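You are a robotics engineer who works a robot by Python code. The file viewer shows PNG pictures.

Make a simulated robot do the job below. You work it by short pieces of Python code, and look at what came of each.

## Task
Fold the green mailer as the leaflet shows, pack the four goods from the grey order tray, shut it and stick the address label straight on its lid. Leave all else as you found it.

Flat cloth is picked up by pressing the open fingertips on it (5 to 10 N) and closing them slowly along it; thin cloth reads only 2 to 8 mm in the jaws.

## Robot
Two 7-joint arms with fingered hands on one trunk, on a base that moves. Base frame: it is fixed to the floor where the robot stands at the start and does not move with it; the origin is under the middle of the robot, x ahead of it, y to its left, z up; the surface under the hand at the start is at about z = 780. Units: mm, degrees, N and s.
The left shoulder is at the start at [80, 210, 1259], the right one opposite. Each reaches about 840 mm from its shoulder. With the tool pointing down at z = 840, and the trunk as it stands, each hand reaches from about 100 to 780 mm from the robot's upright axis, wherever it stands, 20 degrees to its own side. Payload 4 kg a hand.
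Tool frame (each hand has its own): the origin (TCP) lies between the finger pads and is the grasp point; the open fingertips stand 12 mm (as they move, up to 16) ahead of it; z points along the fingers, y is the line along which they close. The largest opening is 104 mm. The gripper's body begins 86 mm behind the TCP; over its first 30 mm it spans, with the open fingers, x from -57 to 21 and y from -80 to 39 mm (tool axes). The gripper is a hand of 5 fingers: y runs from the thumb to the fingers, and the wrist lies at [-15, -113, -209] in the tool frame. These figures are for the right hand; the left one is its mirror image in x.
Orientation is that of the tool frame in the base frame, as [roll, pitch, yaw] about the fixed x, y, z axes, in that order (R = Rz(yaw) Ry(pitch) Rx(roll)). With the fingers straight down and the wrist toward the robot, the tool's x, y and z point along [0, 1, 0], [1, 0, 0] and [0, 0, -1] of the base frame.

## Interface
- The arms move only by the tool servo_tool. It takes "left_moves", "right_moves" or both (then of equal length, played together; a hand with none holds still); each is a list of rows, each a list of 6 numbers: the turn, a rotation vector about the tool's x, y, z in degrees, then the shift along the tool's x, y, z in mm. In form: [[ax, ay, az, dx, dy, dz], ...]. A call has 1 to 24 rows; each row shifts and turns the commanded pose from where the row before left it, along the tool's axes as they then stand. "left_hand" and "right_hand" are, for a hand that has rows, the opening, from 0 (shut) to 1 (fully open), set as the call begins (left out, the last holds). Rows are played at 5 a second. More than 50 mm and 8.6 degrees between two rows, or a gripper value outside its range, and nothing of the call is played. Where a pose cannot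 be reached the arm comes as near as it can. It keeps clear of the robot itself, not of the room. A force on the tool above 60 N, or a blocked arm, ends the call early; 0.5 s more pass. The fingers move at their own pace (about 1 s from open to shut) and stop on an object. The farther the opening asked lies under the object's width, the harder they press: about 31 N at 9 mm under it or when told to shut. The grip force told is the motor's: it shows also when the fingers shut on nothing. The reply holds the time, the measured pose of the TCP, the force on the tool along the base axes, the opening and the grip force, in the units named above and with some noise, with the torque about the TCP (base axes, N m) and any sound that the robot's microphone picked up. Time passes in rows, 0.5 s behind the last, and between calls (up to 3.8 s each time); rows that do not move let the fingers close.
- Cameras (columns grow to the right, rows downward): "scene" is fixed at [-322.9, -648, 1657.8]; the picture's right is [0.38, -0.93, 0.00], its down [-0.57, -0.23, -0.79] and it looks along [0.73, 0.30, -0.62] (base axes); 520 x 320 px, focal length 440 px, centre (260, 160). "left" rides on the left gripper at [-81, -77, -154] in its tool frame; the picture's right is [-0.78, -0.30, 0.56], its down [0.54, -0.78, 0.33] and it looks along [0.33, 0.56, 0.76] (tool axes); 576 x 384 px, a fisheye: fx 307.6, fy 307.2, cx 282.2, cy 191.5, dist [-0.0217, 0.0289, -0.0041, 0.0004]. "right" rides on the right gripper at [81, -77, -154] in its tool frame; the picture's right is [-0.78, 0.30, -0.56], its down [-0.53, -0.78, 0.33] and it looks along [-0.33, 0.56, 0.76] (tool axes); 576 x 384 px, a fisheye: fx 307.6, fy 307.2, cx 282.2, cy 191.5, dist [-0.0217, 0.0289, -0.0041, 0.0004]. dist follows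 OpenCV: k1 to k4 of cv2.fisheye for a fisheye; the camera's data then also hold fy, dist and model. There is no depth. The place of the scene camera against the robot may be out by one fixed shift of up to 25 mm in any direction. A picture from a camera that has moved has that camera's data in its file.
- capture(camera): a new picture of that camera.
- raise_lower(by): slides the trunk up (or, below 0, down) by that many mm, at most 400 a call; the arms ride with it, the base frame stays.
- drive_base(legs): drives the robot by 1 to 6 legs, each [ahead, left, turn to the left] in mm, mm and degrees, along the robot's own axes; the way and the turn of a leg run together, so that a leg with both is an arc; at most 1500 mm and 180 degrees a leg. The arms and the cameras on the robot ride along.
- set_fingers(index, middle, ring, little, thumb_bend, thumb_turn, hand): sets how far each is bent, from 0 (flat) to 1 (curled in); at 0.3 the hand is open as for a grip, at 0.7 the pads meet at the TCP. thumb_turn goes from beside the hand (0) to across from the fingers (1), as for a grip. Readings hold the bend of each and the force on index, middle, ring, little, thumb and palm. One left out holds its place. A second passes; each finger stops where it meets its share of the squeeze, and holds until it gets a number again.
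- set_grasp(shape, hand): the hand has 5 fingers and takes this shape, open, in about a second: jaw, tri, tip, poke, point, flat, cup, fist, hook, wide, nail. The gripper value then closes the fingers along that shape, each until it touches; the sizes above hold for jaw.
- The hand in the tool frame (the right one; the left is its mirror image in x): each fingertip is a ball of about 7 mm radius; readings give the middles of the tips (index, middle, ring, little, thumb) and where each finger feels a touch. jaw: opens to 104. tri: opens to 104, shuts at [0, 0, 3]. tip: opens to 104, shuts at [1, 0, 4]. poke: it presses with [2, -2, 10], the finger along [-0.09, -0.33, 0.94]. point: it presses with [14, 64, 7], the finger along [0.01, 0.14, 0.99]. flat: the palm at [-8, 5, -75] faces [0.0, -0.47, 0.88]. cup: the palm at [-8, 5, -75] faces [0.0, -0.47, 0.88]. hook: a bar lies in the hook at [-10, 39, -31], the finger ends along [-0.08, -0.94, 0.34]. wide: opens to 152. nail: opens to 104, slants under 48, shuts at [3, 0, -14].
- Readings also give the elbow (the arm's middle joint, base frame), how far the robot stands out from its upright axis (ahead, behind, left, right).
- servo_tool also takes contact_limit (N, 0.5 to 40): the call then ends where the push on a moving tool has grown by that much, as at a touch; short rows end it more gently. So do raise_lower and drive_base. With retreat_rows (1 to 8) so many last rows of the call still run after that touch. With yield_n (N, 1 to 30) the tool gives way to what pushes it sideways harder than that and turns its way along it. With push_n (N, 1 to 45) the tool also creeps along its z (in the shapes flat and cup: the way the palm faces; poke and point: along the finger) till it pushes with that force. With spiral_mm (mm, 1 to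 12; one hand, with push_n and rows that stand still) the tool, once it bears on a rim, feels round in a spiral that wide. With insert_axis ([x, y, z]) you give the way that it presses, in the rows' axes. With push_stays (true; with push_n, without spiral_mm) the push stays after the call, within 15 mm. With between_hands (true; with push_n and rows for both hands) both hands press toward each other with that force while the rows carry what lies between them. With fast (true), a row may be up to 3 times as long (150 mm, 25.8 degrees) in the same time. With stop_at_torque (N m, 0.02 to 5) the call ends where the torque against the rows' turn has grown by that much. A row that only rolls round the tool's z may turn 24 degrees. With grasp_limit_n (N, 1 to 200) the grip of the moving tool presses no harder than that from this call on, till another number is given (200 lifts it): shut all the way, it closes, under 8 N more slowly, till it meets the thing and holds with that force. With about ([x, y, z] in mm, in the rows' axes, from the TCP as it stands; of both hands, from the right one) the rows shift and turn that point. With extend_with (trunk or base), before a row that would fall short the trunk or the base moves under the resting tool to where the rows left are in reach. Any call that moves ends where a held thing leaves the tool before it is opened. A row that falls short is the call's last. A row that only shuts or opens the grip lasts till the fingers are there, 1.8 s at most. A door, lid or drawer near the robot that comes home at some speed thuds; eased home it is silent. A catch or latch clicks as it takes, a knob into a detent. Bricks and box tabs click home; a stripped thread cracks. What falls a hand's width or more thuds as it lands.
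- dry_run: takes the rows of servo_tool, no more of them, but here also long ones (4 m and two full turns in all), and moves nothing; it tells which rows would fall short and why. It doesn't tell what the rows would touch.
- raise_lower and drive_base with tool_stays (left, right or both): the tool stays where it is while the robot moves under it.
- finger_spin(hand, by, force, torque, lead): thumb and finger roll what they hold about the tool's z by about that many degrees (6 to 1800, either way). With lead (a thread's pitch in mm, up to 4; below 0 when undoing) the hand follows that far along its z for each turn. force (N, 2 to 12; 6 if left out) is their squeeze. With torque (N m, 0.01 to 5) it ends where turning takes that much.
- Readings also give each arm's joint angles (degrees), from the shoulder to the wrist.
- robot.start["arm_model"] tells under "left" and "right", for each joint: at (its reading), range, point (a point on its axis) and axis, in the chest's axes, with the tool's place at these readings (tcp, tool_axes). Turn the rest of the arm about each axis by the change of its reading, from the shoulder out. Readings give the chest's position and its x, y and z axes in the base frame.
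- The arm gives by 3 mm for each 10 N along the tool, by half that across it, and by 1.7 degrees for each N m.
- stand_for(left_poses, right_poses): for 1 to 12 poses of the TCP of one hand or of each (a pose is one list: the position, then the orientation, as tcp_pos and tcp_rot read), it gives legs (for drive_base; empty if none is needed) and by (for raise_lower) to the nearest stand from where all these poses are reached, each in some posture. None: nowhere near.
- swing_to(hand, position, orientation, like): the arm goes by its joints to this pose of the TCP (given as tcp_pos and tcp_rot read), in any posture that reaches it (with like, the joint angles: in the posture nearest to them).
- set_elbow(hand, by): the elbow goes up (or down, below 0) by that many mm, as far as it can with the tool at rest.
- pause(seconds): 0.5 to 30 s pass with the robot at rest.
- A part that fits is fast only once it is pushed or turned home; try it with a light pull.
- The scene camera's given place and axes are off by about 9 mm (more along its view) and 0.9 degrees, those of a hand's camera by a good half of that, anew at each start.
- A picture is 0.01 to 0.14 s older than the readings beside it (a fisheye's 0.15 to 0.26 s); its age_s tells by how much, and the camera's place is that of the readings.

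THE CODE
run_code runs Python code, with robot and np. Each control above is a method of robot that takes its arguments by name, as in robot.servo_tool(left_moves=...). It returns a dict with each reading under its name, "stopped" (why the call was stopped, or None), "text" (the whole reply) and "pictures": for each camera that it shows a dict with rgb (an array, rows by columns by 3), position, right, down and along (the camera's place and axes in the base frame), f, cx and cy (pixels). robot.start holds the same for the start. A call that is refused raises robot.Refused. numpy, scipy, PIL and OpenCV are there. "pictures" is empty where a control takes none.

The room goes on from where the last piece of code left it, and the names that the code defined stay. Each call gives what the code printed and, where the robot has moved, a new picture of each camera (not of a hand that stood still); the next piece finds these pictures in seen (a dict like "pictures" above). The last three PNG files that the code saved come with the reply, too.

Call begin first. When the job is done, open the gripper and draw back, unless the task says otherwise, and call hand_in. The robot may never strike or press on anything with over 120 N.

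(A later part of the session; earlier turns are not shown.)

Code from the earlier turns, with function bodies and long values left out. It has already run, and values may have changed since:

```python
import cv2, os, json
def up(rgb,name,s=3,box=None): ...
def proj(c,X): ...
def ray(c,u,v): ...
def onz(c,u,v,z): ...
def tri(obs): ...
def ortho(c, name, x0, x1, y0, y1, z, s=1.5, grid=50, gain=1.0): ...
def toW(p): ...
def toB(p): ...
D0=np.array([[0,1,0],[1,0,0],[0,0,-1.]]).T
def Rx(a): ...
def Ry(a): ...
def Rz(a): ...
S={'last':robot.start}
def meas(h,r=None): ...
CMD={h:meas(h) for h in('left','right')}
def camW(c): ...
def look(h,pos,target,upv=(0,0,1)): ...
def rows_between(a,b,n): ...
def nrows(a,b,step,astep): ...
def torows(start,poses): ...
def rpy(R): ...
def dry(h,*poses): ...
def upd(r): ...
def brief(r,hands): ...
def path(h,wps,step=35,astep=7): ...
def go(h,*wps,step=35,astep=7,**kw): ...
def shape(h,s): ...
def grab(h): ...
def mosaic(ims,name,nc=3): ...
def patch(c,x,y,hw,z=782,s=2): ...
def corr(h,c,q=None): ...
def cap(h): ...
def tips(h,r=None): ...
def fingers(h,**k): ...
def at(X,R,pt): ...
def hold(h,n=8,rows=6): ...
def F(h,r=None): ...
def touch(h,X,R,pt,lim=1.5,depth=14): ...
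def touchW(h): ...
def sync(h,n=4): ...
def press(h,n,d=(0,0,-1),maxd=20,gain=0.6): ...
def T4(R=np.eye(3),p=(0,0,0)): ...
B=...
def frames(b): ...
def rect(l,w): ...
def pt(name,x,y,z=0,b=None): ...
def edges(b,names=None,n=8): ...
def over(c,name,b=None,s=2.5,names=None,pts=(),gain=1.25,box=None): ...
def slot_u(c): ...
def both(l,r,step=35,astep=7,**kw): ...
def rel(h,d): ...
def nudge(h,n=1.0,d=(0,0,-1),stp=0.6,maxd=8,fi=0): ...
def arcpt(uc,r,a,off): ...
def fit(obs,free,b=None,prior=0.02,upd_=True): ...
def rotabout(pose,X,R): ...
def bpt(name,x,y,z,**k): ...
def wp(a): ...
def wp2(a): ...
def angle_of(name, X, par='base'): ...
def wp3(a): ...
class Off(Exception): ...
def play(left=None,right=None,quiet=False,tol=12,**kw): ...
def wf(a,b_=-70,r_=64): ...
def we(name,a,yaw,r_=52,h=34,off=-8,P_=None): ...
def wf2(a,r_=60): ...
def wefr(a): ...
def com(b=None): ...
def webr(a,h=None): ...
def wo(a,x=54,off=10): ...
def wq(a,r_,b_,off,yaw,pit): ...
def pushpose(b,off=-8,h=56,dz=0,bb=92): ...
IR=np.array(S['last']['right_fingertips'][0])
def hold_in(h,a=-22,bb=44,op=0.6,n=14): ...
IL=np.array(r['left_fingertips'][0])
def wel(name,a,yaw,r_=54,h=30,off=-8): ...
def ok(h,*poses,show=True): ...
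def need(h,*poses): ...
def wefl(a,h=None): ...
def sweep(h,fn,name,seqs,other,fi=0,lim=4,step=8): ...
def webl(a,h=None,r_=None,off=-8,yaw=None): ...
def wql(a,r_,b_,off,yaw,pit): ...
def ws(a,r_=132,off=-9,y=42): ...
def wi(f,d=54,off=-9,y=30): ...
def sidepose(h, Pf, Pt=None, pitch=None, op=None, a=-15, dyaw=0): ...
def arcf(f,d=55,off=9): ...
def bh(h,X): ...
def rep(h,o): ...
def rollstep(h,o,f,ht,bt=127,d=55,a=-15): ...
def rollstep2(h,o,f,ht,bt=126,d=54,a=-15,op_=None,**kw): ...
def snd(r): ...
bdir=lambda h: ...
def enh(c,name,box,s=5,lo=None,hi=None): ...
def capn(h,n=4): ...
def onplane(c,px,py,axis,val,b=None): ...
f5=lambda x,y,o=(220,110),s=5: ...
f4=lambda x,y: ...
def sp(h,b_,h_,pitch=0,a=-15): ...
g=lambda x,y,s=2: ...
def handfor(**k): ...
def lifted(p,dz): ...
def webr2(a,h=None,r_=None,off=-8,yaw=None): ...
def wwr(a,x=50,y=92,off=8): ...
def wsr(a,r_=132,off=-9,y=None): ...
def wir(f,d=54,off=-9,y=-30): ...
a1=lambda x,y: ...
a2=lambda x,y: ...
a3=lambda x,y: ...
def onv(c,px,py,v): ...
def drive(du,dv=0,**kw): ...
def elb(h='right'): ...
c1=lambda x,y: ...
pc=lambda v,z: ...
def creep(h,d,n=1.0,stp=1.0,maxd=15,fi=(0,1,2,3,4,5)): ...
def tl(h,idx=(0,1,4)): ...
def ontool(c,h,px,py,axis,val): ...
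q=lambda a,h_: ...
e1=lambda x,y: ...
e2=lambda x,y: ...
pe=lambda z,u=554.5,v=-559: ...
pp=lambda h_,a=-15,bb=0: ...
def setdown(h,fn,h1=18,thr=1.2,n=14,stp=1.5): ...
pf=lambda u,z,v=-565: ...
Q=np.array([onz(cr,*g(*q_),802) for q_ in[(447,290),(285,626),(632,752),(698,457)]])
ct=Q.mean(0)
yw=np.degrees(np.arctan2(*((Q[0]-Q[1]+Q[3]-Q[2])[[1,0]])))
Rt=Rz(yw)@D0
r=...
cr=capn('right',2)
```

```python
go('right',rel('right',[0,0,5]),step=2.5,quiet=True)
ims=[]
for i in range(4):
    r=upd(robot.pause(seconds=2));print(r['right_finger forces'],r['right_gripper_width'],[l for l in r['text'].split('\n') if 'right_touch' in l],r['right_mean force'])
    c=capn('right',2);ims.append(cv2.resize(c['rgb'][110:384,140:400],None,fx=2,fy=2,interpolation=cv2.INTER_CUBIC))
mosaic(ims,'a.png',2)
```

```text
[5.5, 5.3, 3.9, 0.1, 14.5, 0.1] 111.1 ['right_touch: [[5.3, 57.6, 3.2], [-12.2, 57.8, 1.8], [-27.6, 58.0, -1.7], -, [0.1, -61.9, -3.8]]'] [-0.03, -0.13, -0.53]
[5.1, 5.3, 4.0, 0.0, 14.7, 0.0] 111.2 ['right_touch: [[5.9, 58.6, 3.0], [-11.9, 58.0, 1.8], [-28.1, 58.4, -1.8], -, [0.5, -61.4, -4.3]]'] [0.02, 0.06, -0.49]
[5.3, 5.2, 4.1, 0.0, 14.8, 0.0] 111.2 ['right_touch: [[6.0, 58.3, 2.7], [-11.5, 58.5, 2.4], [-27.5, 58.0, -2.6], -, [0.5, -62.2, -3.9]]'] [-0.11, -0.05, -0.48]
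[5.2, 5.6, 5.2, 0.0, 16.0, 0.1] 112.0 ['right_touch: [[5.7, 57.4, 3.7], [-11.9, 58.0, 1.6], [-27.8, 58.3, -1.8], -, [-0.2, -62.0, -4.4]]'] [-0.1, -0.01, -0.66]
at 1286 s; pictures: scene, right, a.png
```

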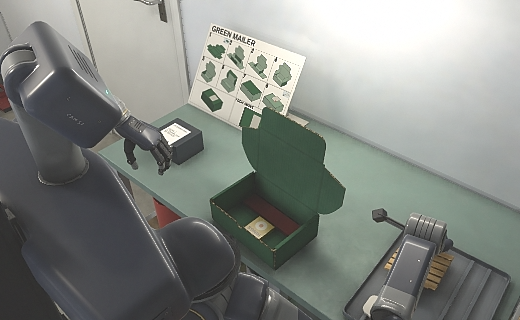

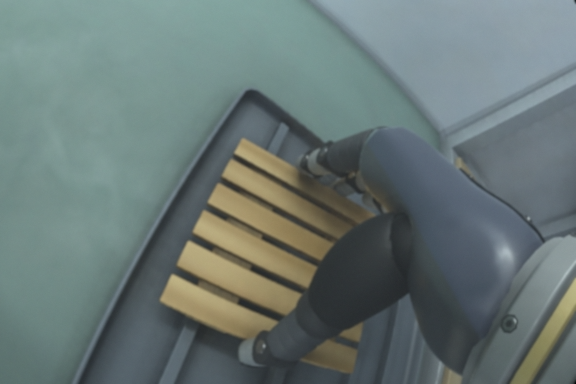

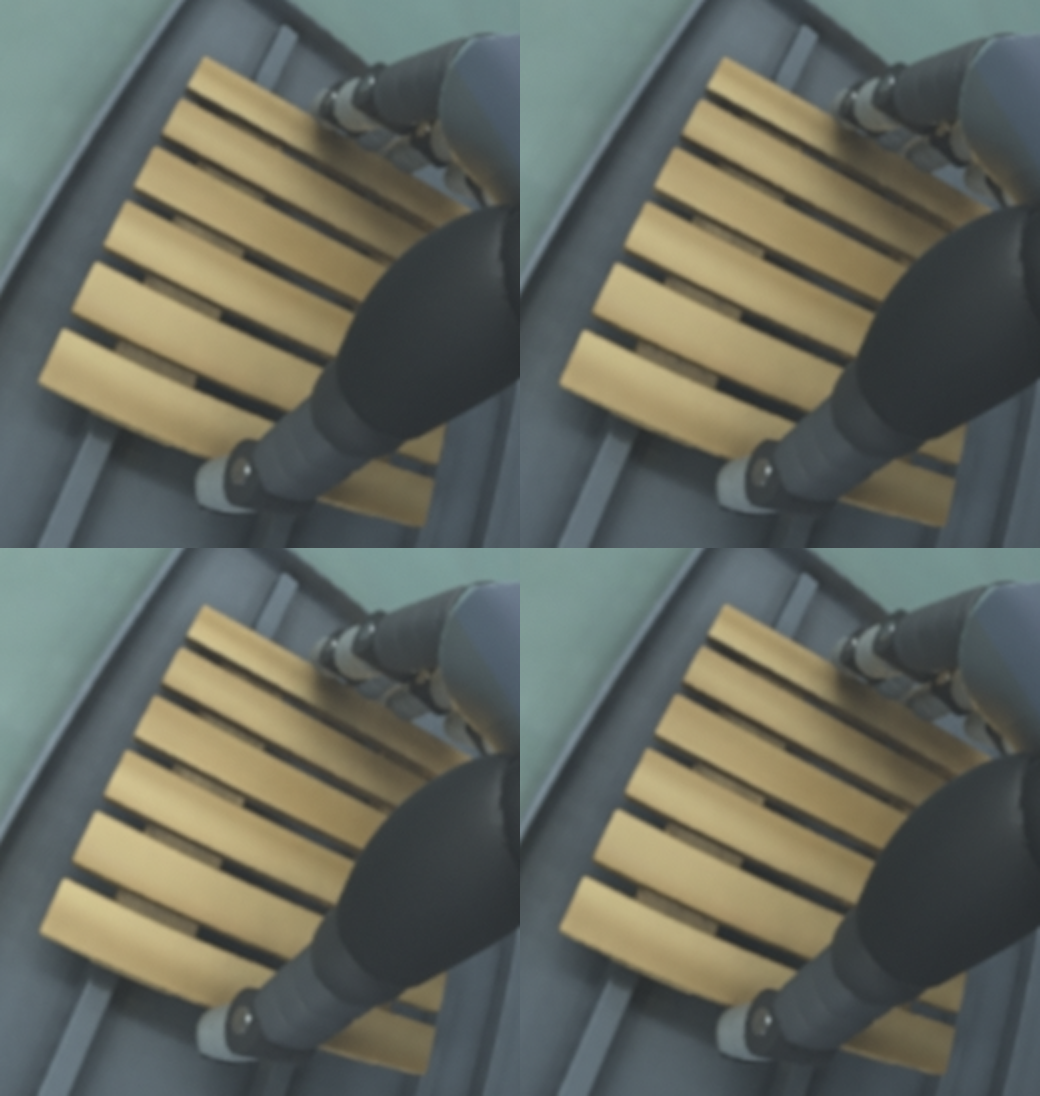

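```python
Rp=Rz(B['yaw']+90)@D0
pp=lambda h_,a=0,bb=0:at(pt('base',a,bb,h_),Rp,[0,-2,10])
seq=[rel('right',[0,0,25]),(np.array([540,-490,835.]),Rz(25)@D0),(np.array([480,-450,835.]),Rz(60)@D0),(np.array([465,-420,890.]),Rz(80)@D0),pp(105,a=-3)]
need('right',*seq,pp(10))
for p in seq:
    r=go('right',p,step=18,astep=5,quiet=True);snd(r);print(elb(),r['right_finger forces'])
    if r['stopped']: break
sync('right',1)
cr=capn('right',2);over(cr,'a.png',s=2,gain=1.3);cl=capn('left',2);over(cl,'b.png',s=4,gain=1.3,box=(100,0,380,200))
```

```text
every row is in reach
[ 224. -659. 1005.] [5.0, 5.6, 5.2, 0.0, 15.9, 0.0]
[ 172. -669.  987.] [4.7, 5.7, 5.3, 0.0, 15.8, 0.1]
[ 164. -665.  987.] [4.6, 5.7, 5.3, 0.0, 15.8, 0.0]
[ 203. -668. 1014.] [4.6, 5.7, 5.6, 0.0, 15.9, 0.0]
t=1295 stop=stopped in row 13 (right hand): the held thing left the tool; the commanded pose is now the measured one
  right: p=[ 482.6 -222.9  896.2] err=[ -1.4 -25.   -0.8] F=[-0.6  0.1  0.8] w=100.3 ff=[0.0, 0.0, 0.0, 0.0, 0.0, 0.0]
  > right joints allow a turn about the tool's z of: [190.0, -140.0]
  > stopped in row 13 (right hand): the held thing left the tool; the commanded pose is now the measured one
[ 335. -587. 1036.] [0.0, 0.0, 0.0, 0.0, 0.0, 0.0]
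at 1296 s; pictures: scene, right, a.png, b.png
```

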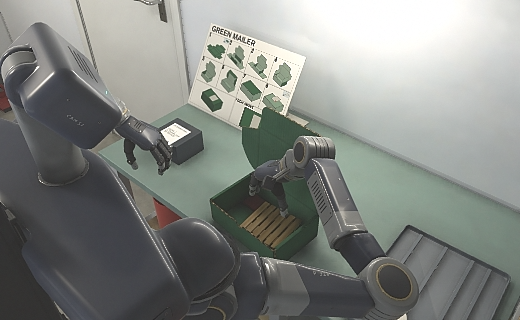

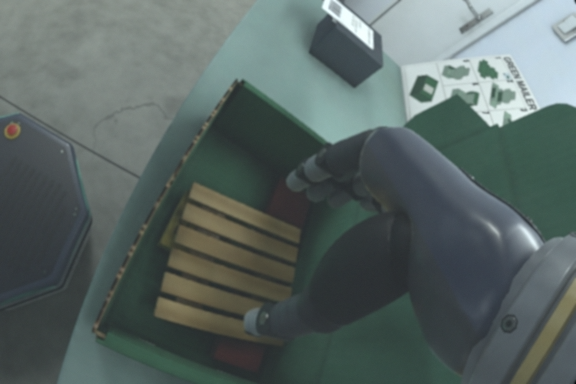

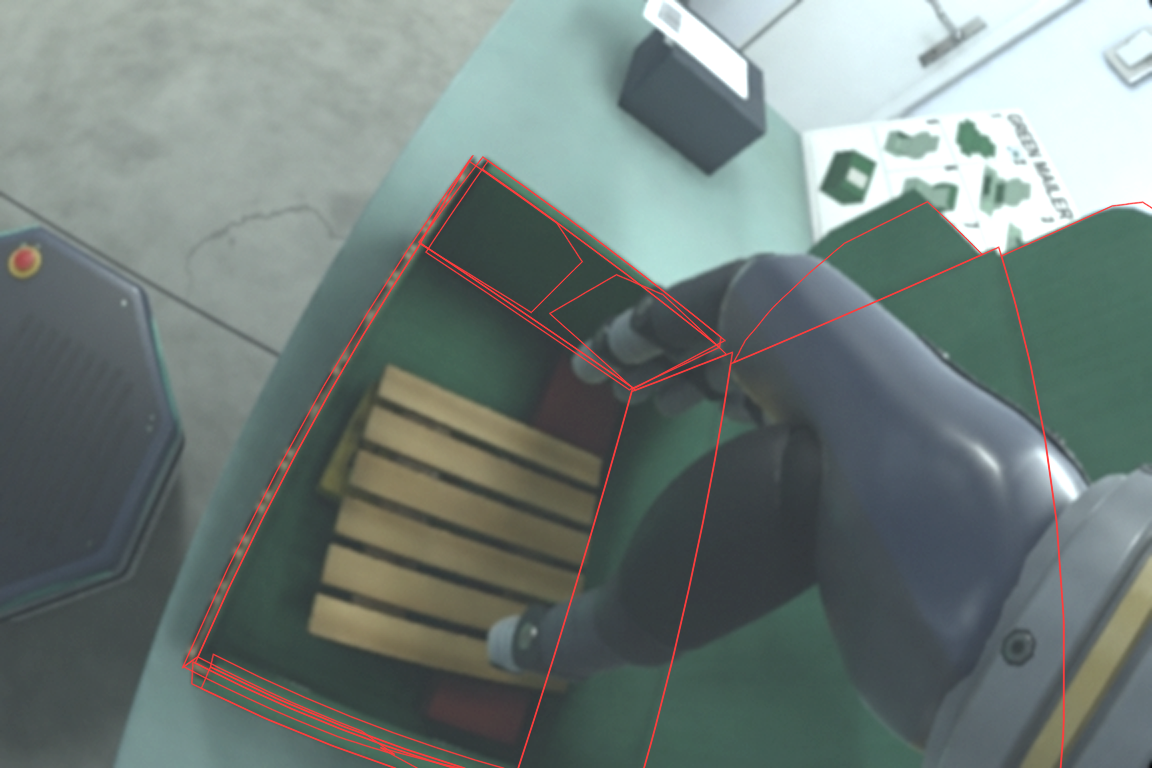

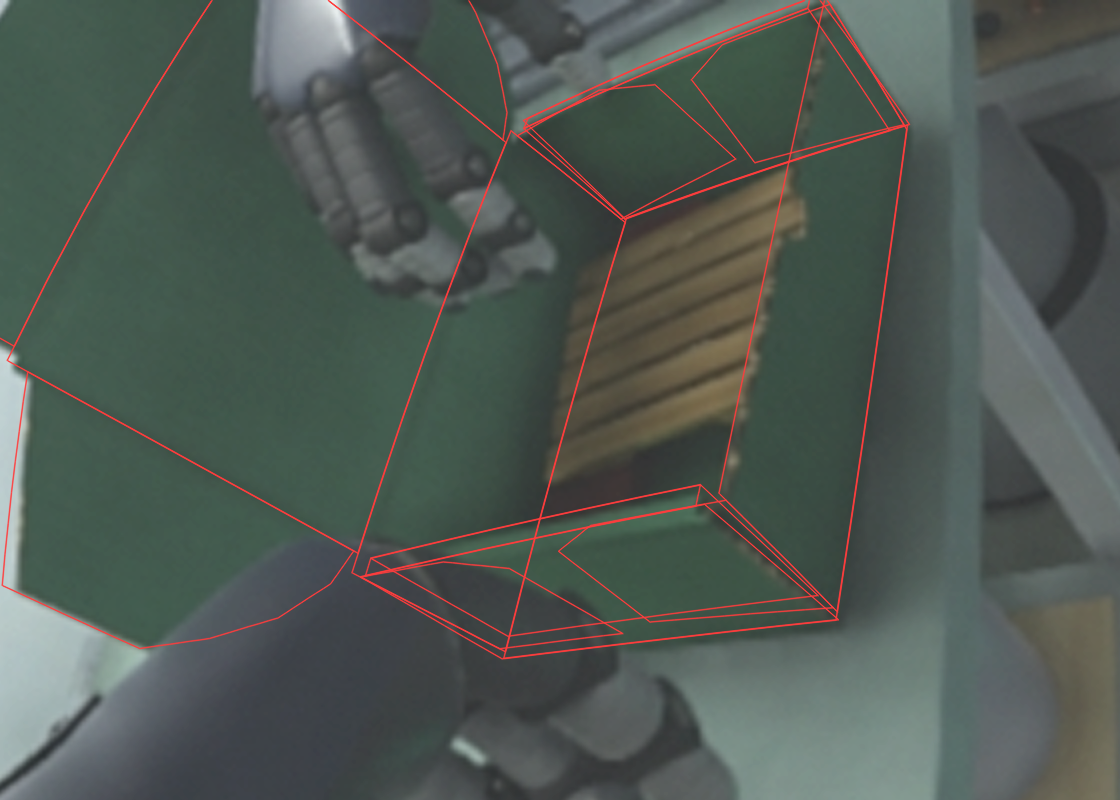

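```python
for k,o in {'FL':[(cr,*g(387,366))],'FR':[(cr,*g(310,630))],'BR':[(cr,*g(567,693))],'BL':[(cr,*g(603,460))]}.items(): print(k,onplane(*o[0],2,22))
X,res=tri([(cr,*g(603,460)),(cl,*f5(547,482,(100,0),4))]);print('BL',bh('left',X),res)
print('egg',onplane(cr,*g(321,487),2,12),'chop end',onplane(cr,*g(428,715),2,10))
r=go('right',rel('right',[0,0,45]),quiet=True)
shape('right','tri')
seq=[(np.array([460,-350,950.]),Rz(45)@D0),(np.array([460,-500,930.]),Rz(10)@D0),(np.array([455,-620,880.]),Rz(0)@D0)]
need('right',*seq)
for p in seq:
    r=go('right',p,step=30,astep=7,quiet=True,right_hand=0.42);print(elb())
    if elb()[1]<-712: break
sync('right',2)
cr=capn('right',2);over(cr,'a.png',s=2,gain=1.2,b=False);ortho(cr,'b.png',400,530,-760,-490,802,s=3.5)
```

```text
FL [-60.3  31.2  22. ]
FR [-42.  -84.5  22. ]
BR [ 75.3 -67.7  22. ]
BL [57.3 49.1 22. ]
BL [57.9, 50.2, 18.6] [array([-1.3,  0.1]), array([-0.8,  0.1])]
egg [-60.5 -28.5  12. ] chop end [ 20.  -97.7  10. ]
every row is in reach
[ 223. -673. 1066.]
[ 108. -691. 1047.]
[  51. -673. 1015.]
at 1304 s; pictures: scene, right, a.png, b.png
```

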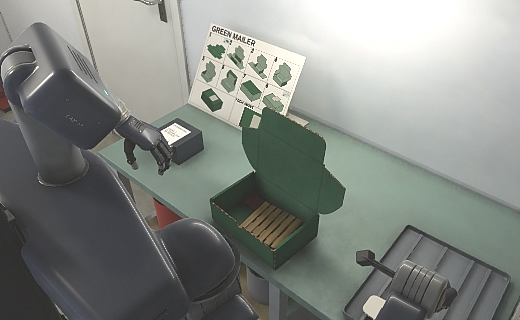

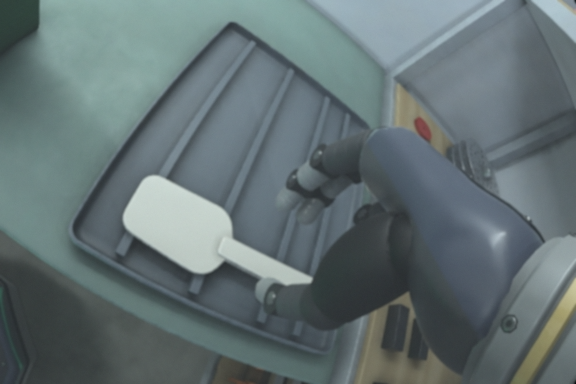

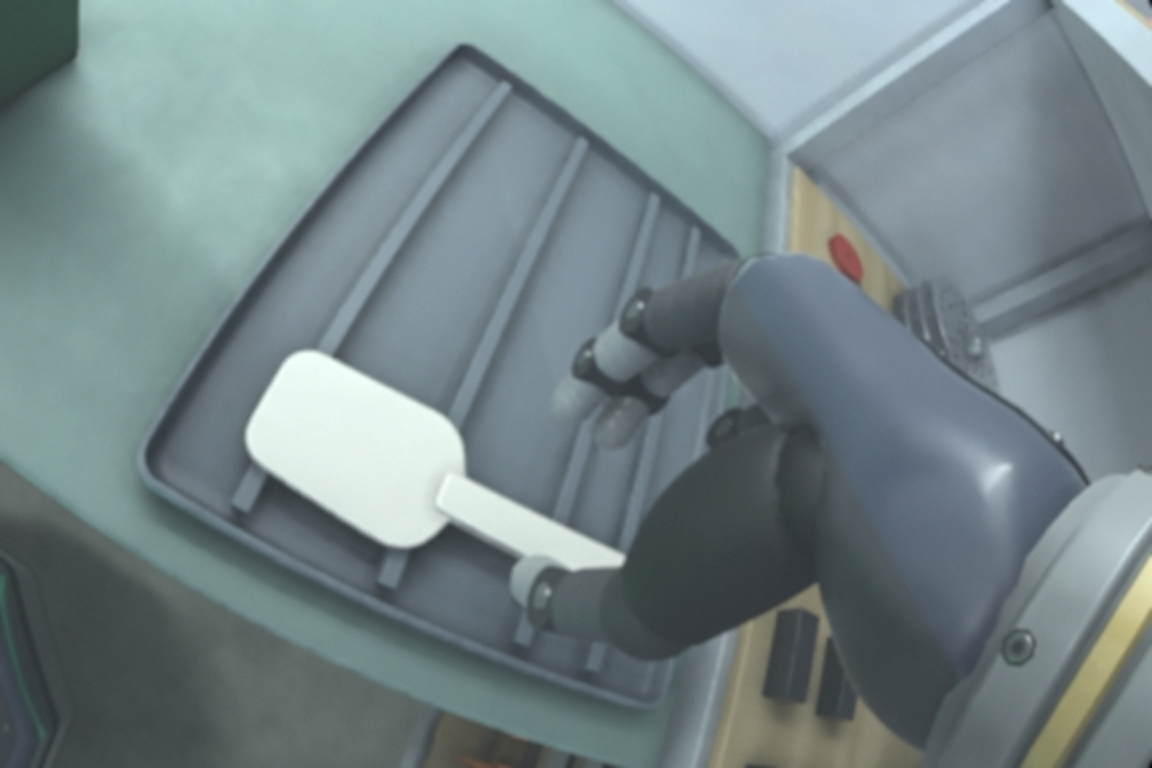

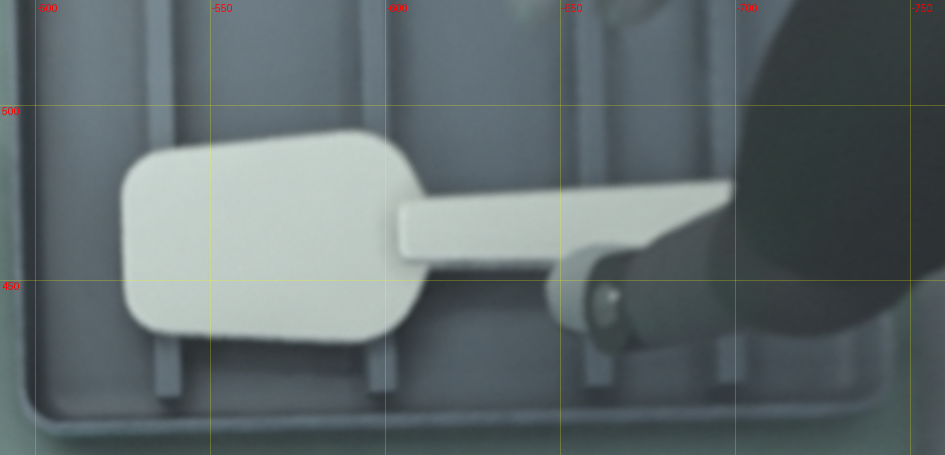

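```python
Rs=Rz(1)@D0
ps_=lambda z:at([464.5,-631,z],Rs,[0,0,3.5])
go('right',ps_(820),step=15,quiet=True);sync('right',1)
r=go('right',ps_(796.5),step=4,quiet=True,contact_limit=3);tl('right')
r=play(right=[CMD['right']]*6,right_hand=0.0,grasp_limit_n=14,quiet=True);tl('right');print(S['last']['right_gripper_width'],elb())
r=go('right',rel('right',[0,0,20]),step=5,quiet=True);snd(r);tl('right')
r=upd(robot.pause(seconds=2));print(r['right_finger forces'],r['right_mean force'])
cr=capn('right',2);over(cr,'a.png',s=2,gain=1.1,b=False)
```

```text
[[493.7, -621.4, 796.6], [493.6, -639.8, 797.1], [434.3, -631.0, 797.7]] [0.1, 0.0, 0.1, 0.0, 0.0, 0.1] None [0.3 0.6 0. ]
[[476.5, -622.1, 797.9], [478.3, -639.8, 798.2], [447.0, -631.9, 797.9]] [7.6, 5.6, 0.1, 0.0, 13.2, 0.0] [[471.3, -621.7, 797.3], [472.3, -640.1, 797.9], None, None, [452.5, -631.3, 797.7]] [ 0.3 -0.2 -0.9]
14.8 [  51. -659.  976.]
[[476.2, -622.1, 815.9], [478.1, -639.7, 816.3], [446.8, -631.8, 816.0]] [7.5, 5.6, 0.1, 0.1, 13.3, 0.1] [[471.2, -622.1, 815.7], [472.4, -639.7, 816.5], None, None, [452.0, -630.8, 817.1]] [0.2 0.1 0.3]
[7.5, 5.5, 0.0, 0.0, 12.9, 0.0] [0.02, 0.27, -0.33]
at 1315 s; pictures: scene, right, a.png
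```

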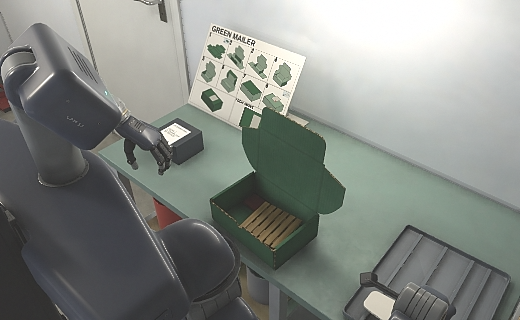

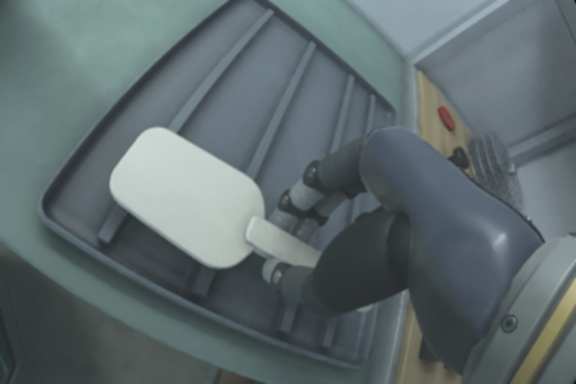

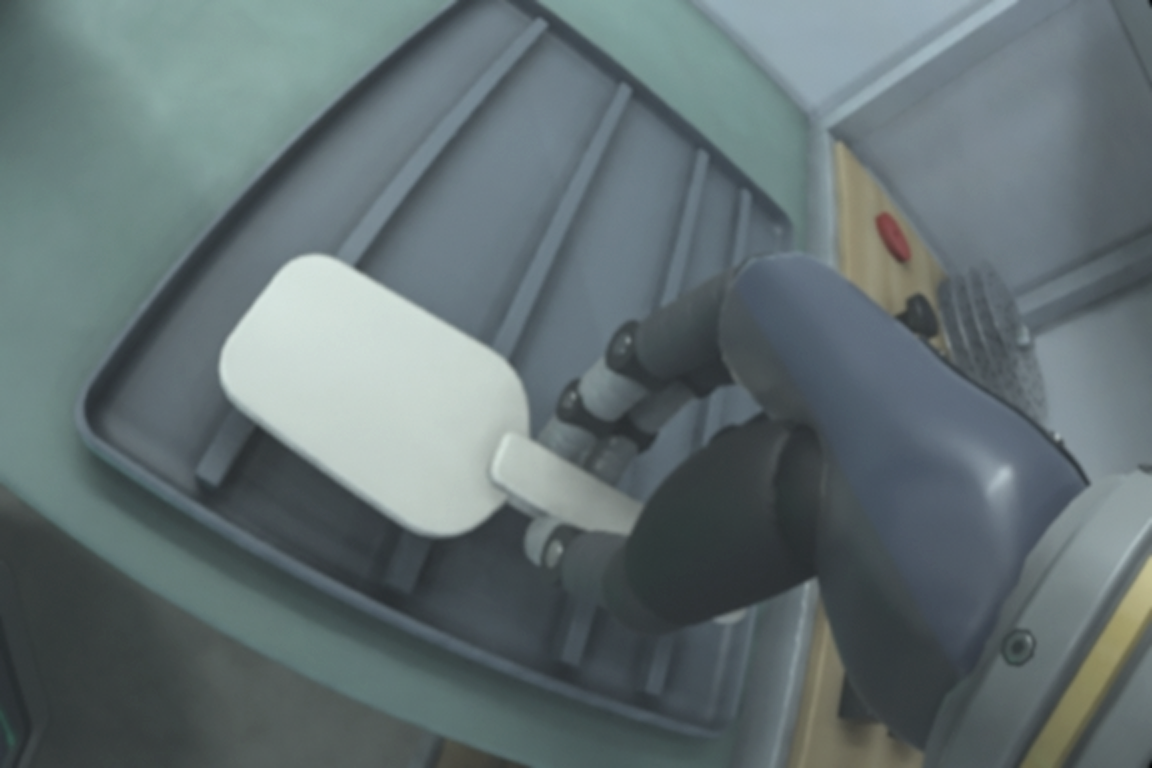

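```python
print([ontool(cr,'right',*g(*q_),2,3) for q_ in[(255,305),(745,612),(510,433),(491,480)]])
Rp=Rz(B['yaw'])@D0
pp=lambda h_,a=4,bb=-12:at(pt('base',a,bb,h_),Rp,[0,0,11])
seq=[rel('right',[0,20,70]),(np.array([460,-480,910.]),Rz(-2)@D0),(np.array([465,-350,915.]),Rp),pp(115)]
need('right',*seq,pp(20))
for p in seq:
    r=go('right',p,step=22,astep=5,quiet=True);snd(r);print(elb(),r['right_finger forces'])
    if r['stopped']: raise Off('lost')
sync('right',2)
setdown('right',pp,h1=32)
cr=capn('right',2);over(cr,'a.png',s=2,gain=1.6)
```

```text
[array([106.4,  -2.2,   3. ]), array([-88.2,  -6.6,   3. ]), array([24.7,  7.6,  3. ]), array([24.6, -8.8,  3. ])]
every row is in reach
[  66. -681. 1024.] [7.5, 5.4, 0.1, 0.0, 12.9, 0.1]
[ 134. -690. 1040.] [7.5, 5.4, 0.0, 0.0, 12.8, 0.0]
[ 288. -647. 1059.] [7.4, 5.2, 0.0, 0.0, 12.7, 0.1]
[ 391. -511. 1068.] [6.8, 5.8, 0.1, 0.1, 12.6, 0.0]
down [-0.6 -0.2  5.6] [ 490.9 -213.6  816.5] [7.2, 5.8, 0.1, 0.0, 19.0, 0.1]
at 1332 s; pictures: scene, right, a.png
```

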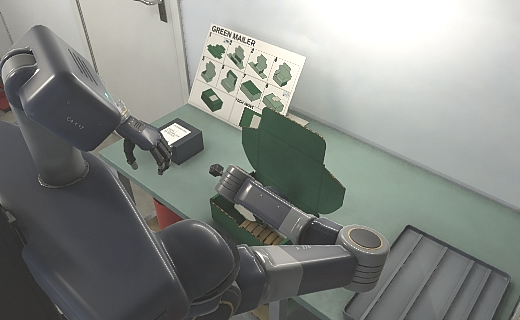

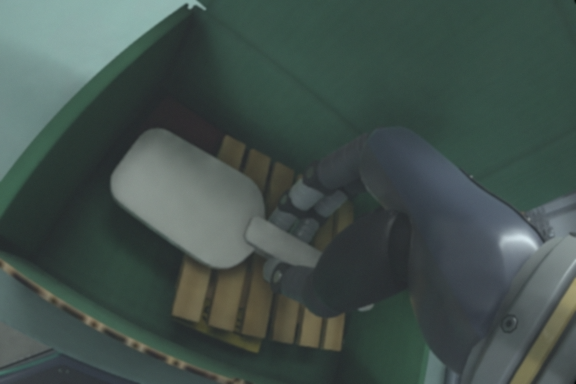

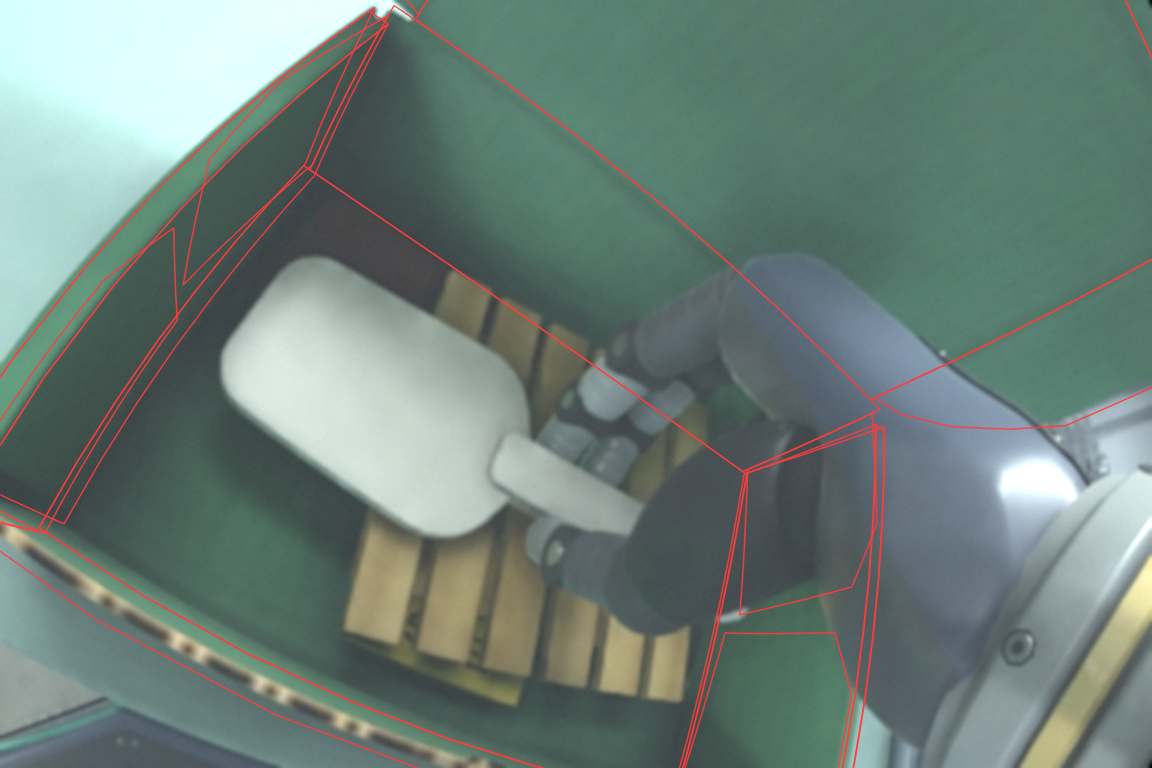

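```python
play(right=[rel('right',[0,0,2.2])]*2,quiet=True)
r=play(right=[CMD['right']]*3,right_hand=0.32,quiet=True);snd(r)
r=go('right',rel('right',[0,0,20]),rel('right',[-10,0,110]),step=15,quiet=True);snd(r)
pr=(np.array([420,-370,930.]),Rz(55)@D0);go('right',pr,quiet=True);sync('right',1)
cr=capn('right',3);cl=capn('left',3);over(cr,'a.png',s=3.5,gain=1.6,box=(140,0,460,260));over(cl,'b.png',s=4,gain=1.5,box=(50,0,350,200))
ortho(cr,'c.png',380,600,-340,-60,806,s=3.5,gain=1.7)
```

```text
t=1336 stop=stopped in row 2 (right hand): the held thing left the tool; the commanded pose is now the measured one
  right: p=[ 490.5 -213.6  817. ] err=[  10.7   -1.2 -109.7] F=[0.4 0.7 3.2] w=31.1 ff=[0.0, 0.1, 0.0, 0.1, 2.2, 0.0]
  > right joints allow a turn about the tool's z of: [90.0, -230.0]
  > stopped in row 2 (right hand): the held thing left the tool; the commanded pose is now the measured one
at 1338 s; pictures: scene, right, a.png, b.png, c.png
```

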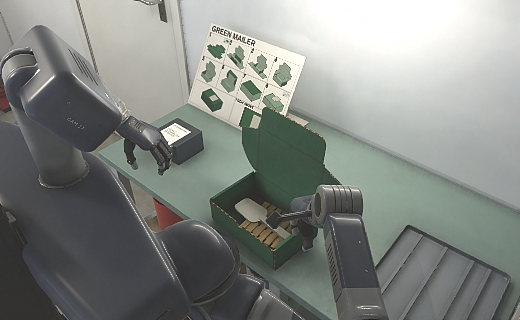

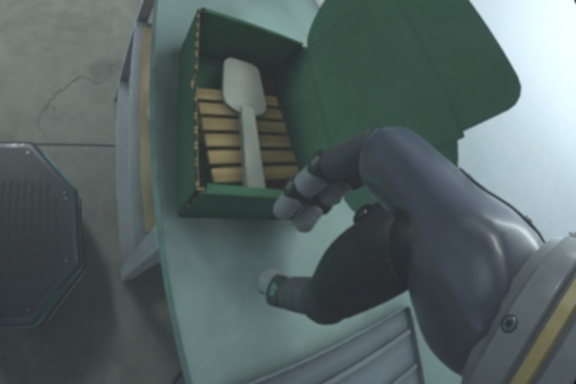

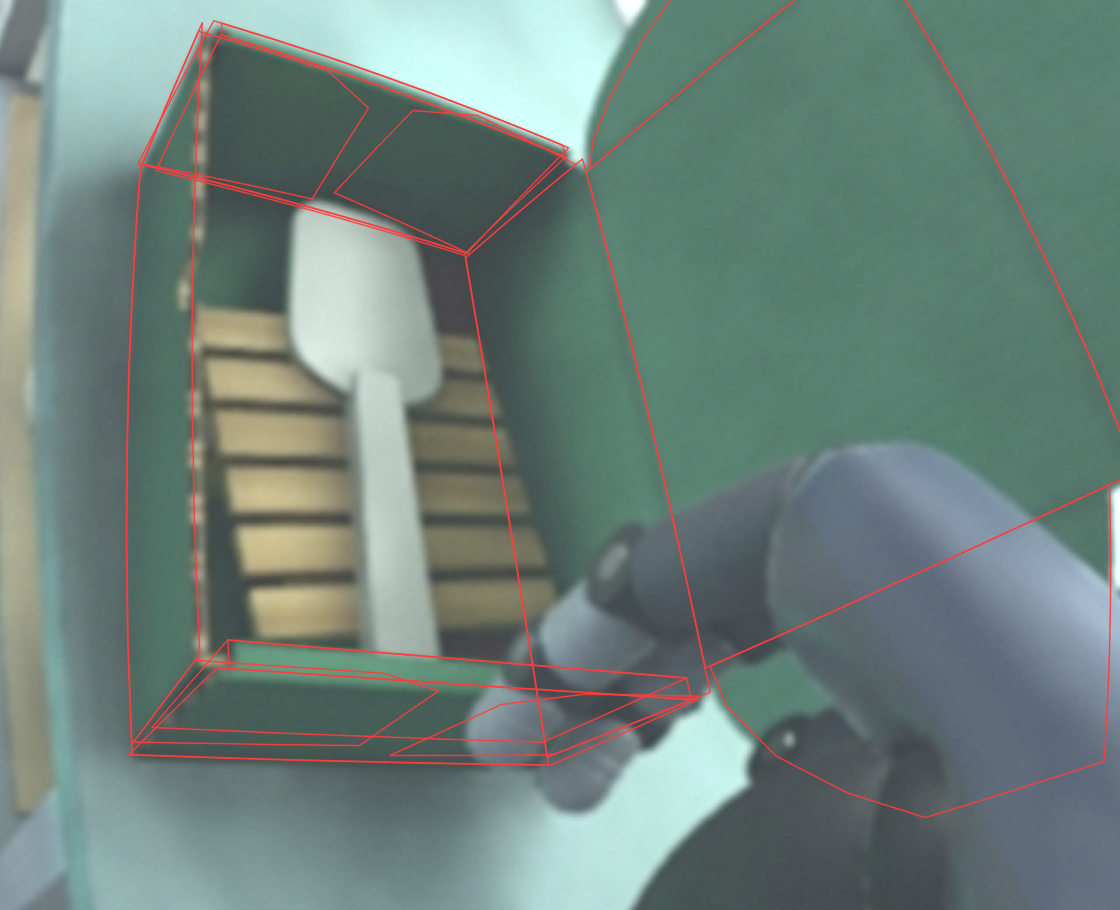

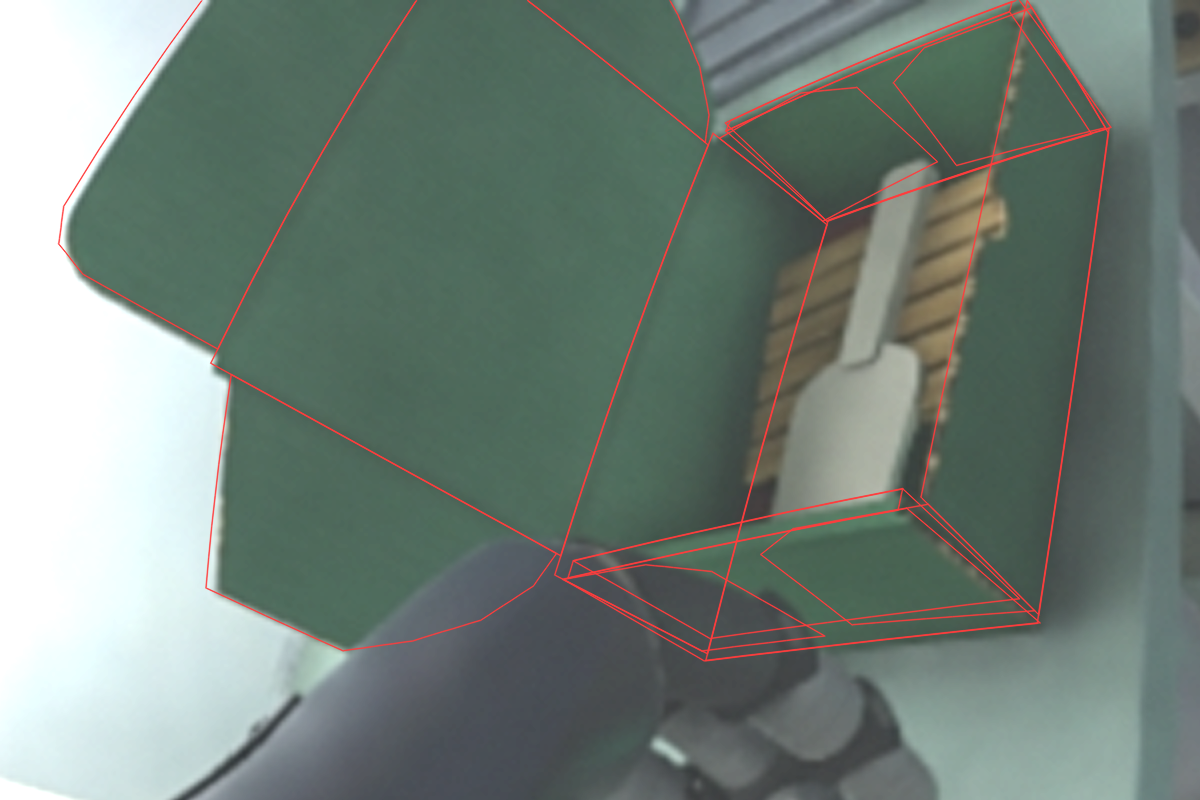

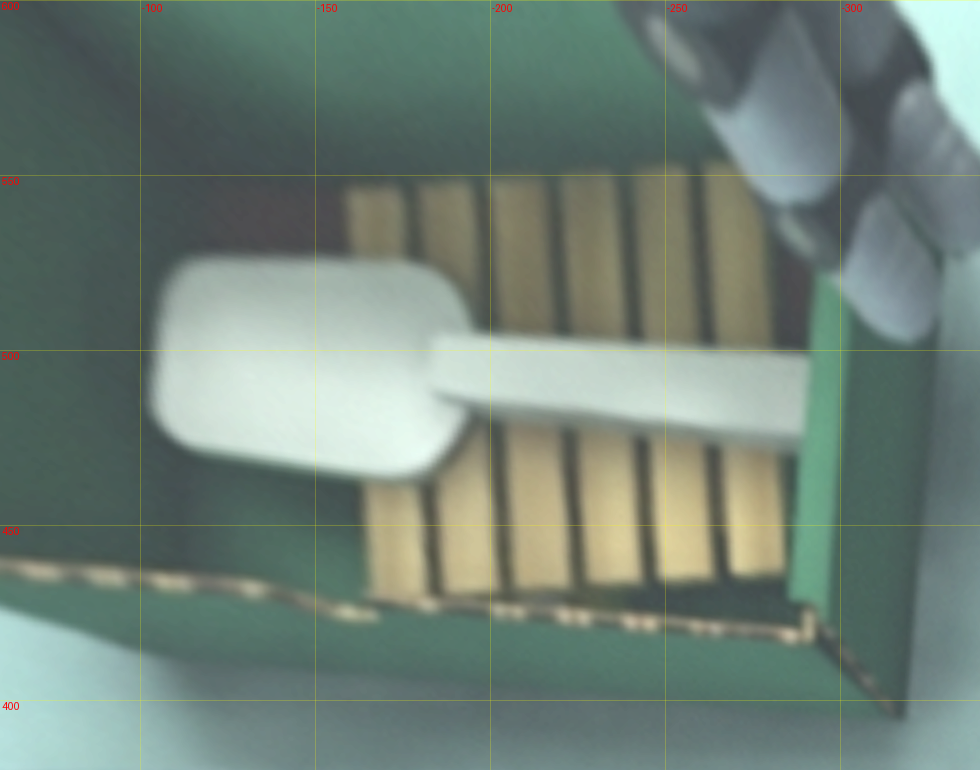

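```python
_go=go
def go(h,*wps,allow=False,**kw):
    r=_go(h,*wps,**kw)
    if r['stopped'] and 'left the tool' in r['stopped'] and not allow: raise Off(r['stopped'])
    return r
print('handle end',onplane(cl,*f5(910,163,(50,0),4),2,30),'blade end',onplane(cr,*f5(365,210,(140,0),3.5),2,26))
f35=lambda x,y:f5(x,y,(140,0),3.5);f4l=lambda x,y:f5(x,y,(50,0),4)
obs=[(cr,'base',-77,-118.7,*f35(131,750)),(cr,'base',77,-118.7,*f35(552,762)),(cr,'front',76,114.5,*f35(203,660)),(cr,'front',76,-114.5,*f35(205,38)),(cr,'base',-77,118,*f35(140,166)),(cr,'back',76,114.5,*f35(582,166)),
(cl,'base',-77,118.7,*f4l(1037,627)),(cl,'base',-77,-118.7,*f4l(1108,130)),(cl,'lid',149,106.5,*f4l(213,370)),(cl,'wl',65,-119,*f4l(217,592)),(cl,'wl',65,-66,*f4l(345,650))]
b=fit(obs,['u','v','yaw','z','lid','back','wl'],upd_=False);B.update(b);B['z']=782
def hold_goods(h,n=16):
    R=Rz(B['yaw'])@D0;X=pt('base',3,-15)
    shape(h,'tri');need(h,(X+[-10,0,140],R),(X+[0,0,35],R))
    go(h,(X+[-10,0,140],R),quiet=True,**{h+'_hand':0.38});sync(h,2)
    go(h,(X+[0,0,100],R),(X+[0,0,46],R),step=12,quiet=True,contact_limit=3)
    if not S['last']['stopped']: go(h,(X+[0,0,30],R),step=2,contact_limit=3,quiet=True)
    hold(h,n,10);print([bh('left',x) if x else None for x in touchW(h)])
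pr=(np.array([430,-470,960.]),Rz(70)@D0);need('right',pr);go('right',pr,quiet=True)
go('left',(np.array([380,-30,950.]),Rz(-30)@D0),quiet=True)
hold_goods('left');print(elb('left'))
```

```text
handle end [  1.7 -97.4  30. ] blade end [ 9.1 96.5 26. ]
{'u': 488.7, 'v': -200.3, 'yaw': -4.7, 'z': 779.5, 'lid': 2.4, 'back': 83.6, 'wl': -5.8} res [ 0.  3. -0.  2.  0. -0. -0. -3.  0.  0.  0. -0.  0.  1.  0.  0.  0. -0. -1. -0.  1.  1.]
every row is in reach
every row is in reach
t=1352 stop=stopped in row 7 (left hand): the force on the tool changed by as much as was asked; the commanded pose now lies on the row's line, as far along as the tool got
  left: p=[ 489.6 -214.3  817.5] err=[-0.9  1.2  5.5] F=[ 0.1 -0.5  0.4] w=39.2 ff=[0.0, 0.0, 0.1, 0.1, 1.1, 0.0]
  > left joints allow a turn about the tool's z of: [220.0, -110.0]
  > stopped in row 7 (left hand): the force on the tool changed by as much as was asked; the commanded pose now lies on the row's line, as far along as the tool got
t=1354 stop=None
  left: p=[ 490.4 -214.6  815.5] err=[ 0.8 -0.2 -2. ] F=[ 0.3  0.4 12.5] w=41.9 ff=[0.0, 2.6, 0.1, 0.0, 10.7, 0.0]
  > left joints allow a turn about the tool's z of: [220.0, -110.0]
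[None, [28.0, -1.5, 21.7], None, None, [-28.7, -17.7, 21.8]]
[383. 111. 995.]
at 1354 s; pictures: scene, right, left
```

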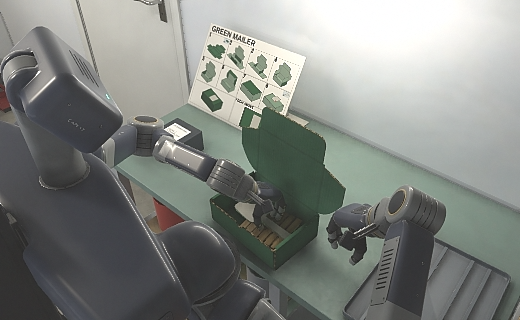

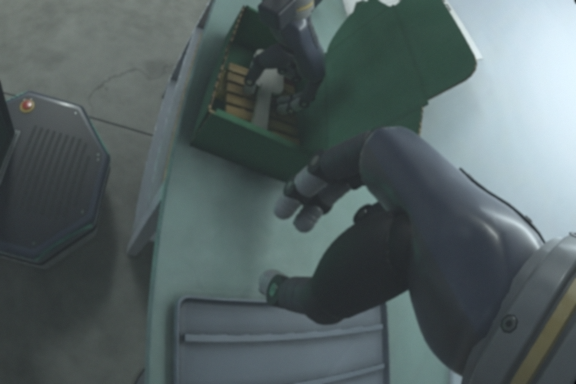

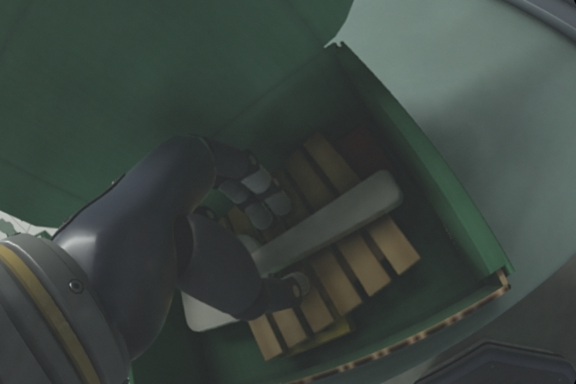

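```python
def dl(w): return float(np.interp(w,[0,10,20,30,45,60,75,90,110,128],[0,6,12,16,18,17,12,7,3,0]))
def wwing(h,w,r_=52,y=68,off=-8,d=None,yaw=None):
    sg=1 if h=='left' else -1;nm='wl' if sg>0 else 'wr'
    X=bpt(nm,r_,-sg*y,off,**{nm:w,'lid':B['lid']+(dl(w) if d is None else d)})
    return at(X,Rz(B['yaw']-sg*(np.interp(w,[0,60,130],[100,88,68]) if yaw is None else yaw))@D0,IL if sg>0 else IR)
shape('right','point');fingers('right',index=0.03)
w0=wwing('right',-20,d=0);wA=(w0[0]+Rz(B['yaw'])@[0,-50,0],w0[1])
need('right',wA,w0,*[wwing('right',w) for w in (0,30,60,90,128)])
go('right',wA,quiet=True);print(sync('right',2),elb());go('right',w0,step=15,quiet=True,contact_limit=3)
for seq in [[-5,5],[12,20],[30],[42],[55]]:
    go('right',*[wwing('right',w) for w in seq],step=6,astep=4,quiet=True);print(seq[-1],end='');r=rep('right','left')
    if max(r['right_finger forces'])>4.5 or F('left')[2]<8: break
b=dict(B,wr=seq[-1],lid=B['lid']+dl(seq[-1]))
cl=capn('left',1);cr=capn('right',2);over(cl,'a.png',b=b,s=1.6,gain=1.6);over(cr,'b.png',b=b,s=2,gain=1.3)
```

```text
every row is in reach
[ 0.4  3.1 -1.6] [ 330. -609. 1080.]
5 ff [0.6, 0.0, 0.1, 0.0, 0.0, 0.0] w 47.7 touch [[81.1, 157.2, 143.9], None, None, None, None] F [ 0.4 -0.9 -0.7] [ 1.8  0.2 15.8]
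20 ff [1.8, 0.1, 0.1, 0.0, 0.0, 0.0] w 45.2 touch [[56.5, 155.4, 138.1], None, None, None, None] F [ 1.6  0.6 -0.3] [ 1.  -0.5 16.2]
30 ff [2.2, 0.0, 0.1, 0.0, 0.0, 0.0] w 48.1 touch [[46.4, 151.6, 138.0], None, None, None, None] F [ 1.6 -1.8  0.4] [ 1.5  1.7 15.5]
42 ff [2.7, 0.1, 0.0, 0.0, 0.1, 0.0] w 49.0 touch [[35.0, 144.0, 135.5], None, None, None, None] F [ 1.9 -1.5  1.6] [ 1.2  0.5 16.3]
55 ff [2.0, 0.0, 0.0, 0.0, 0.1, 0.1] w 48.4 touch [[20.9, 135.6, 132.3], None, None, None, None] F [ 0.7 -1.   0.3] [ 1.1  0.3 15.3]
at 1373 s; pictures: scene, right, left, a.png, b.png
```

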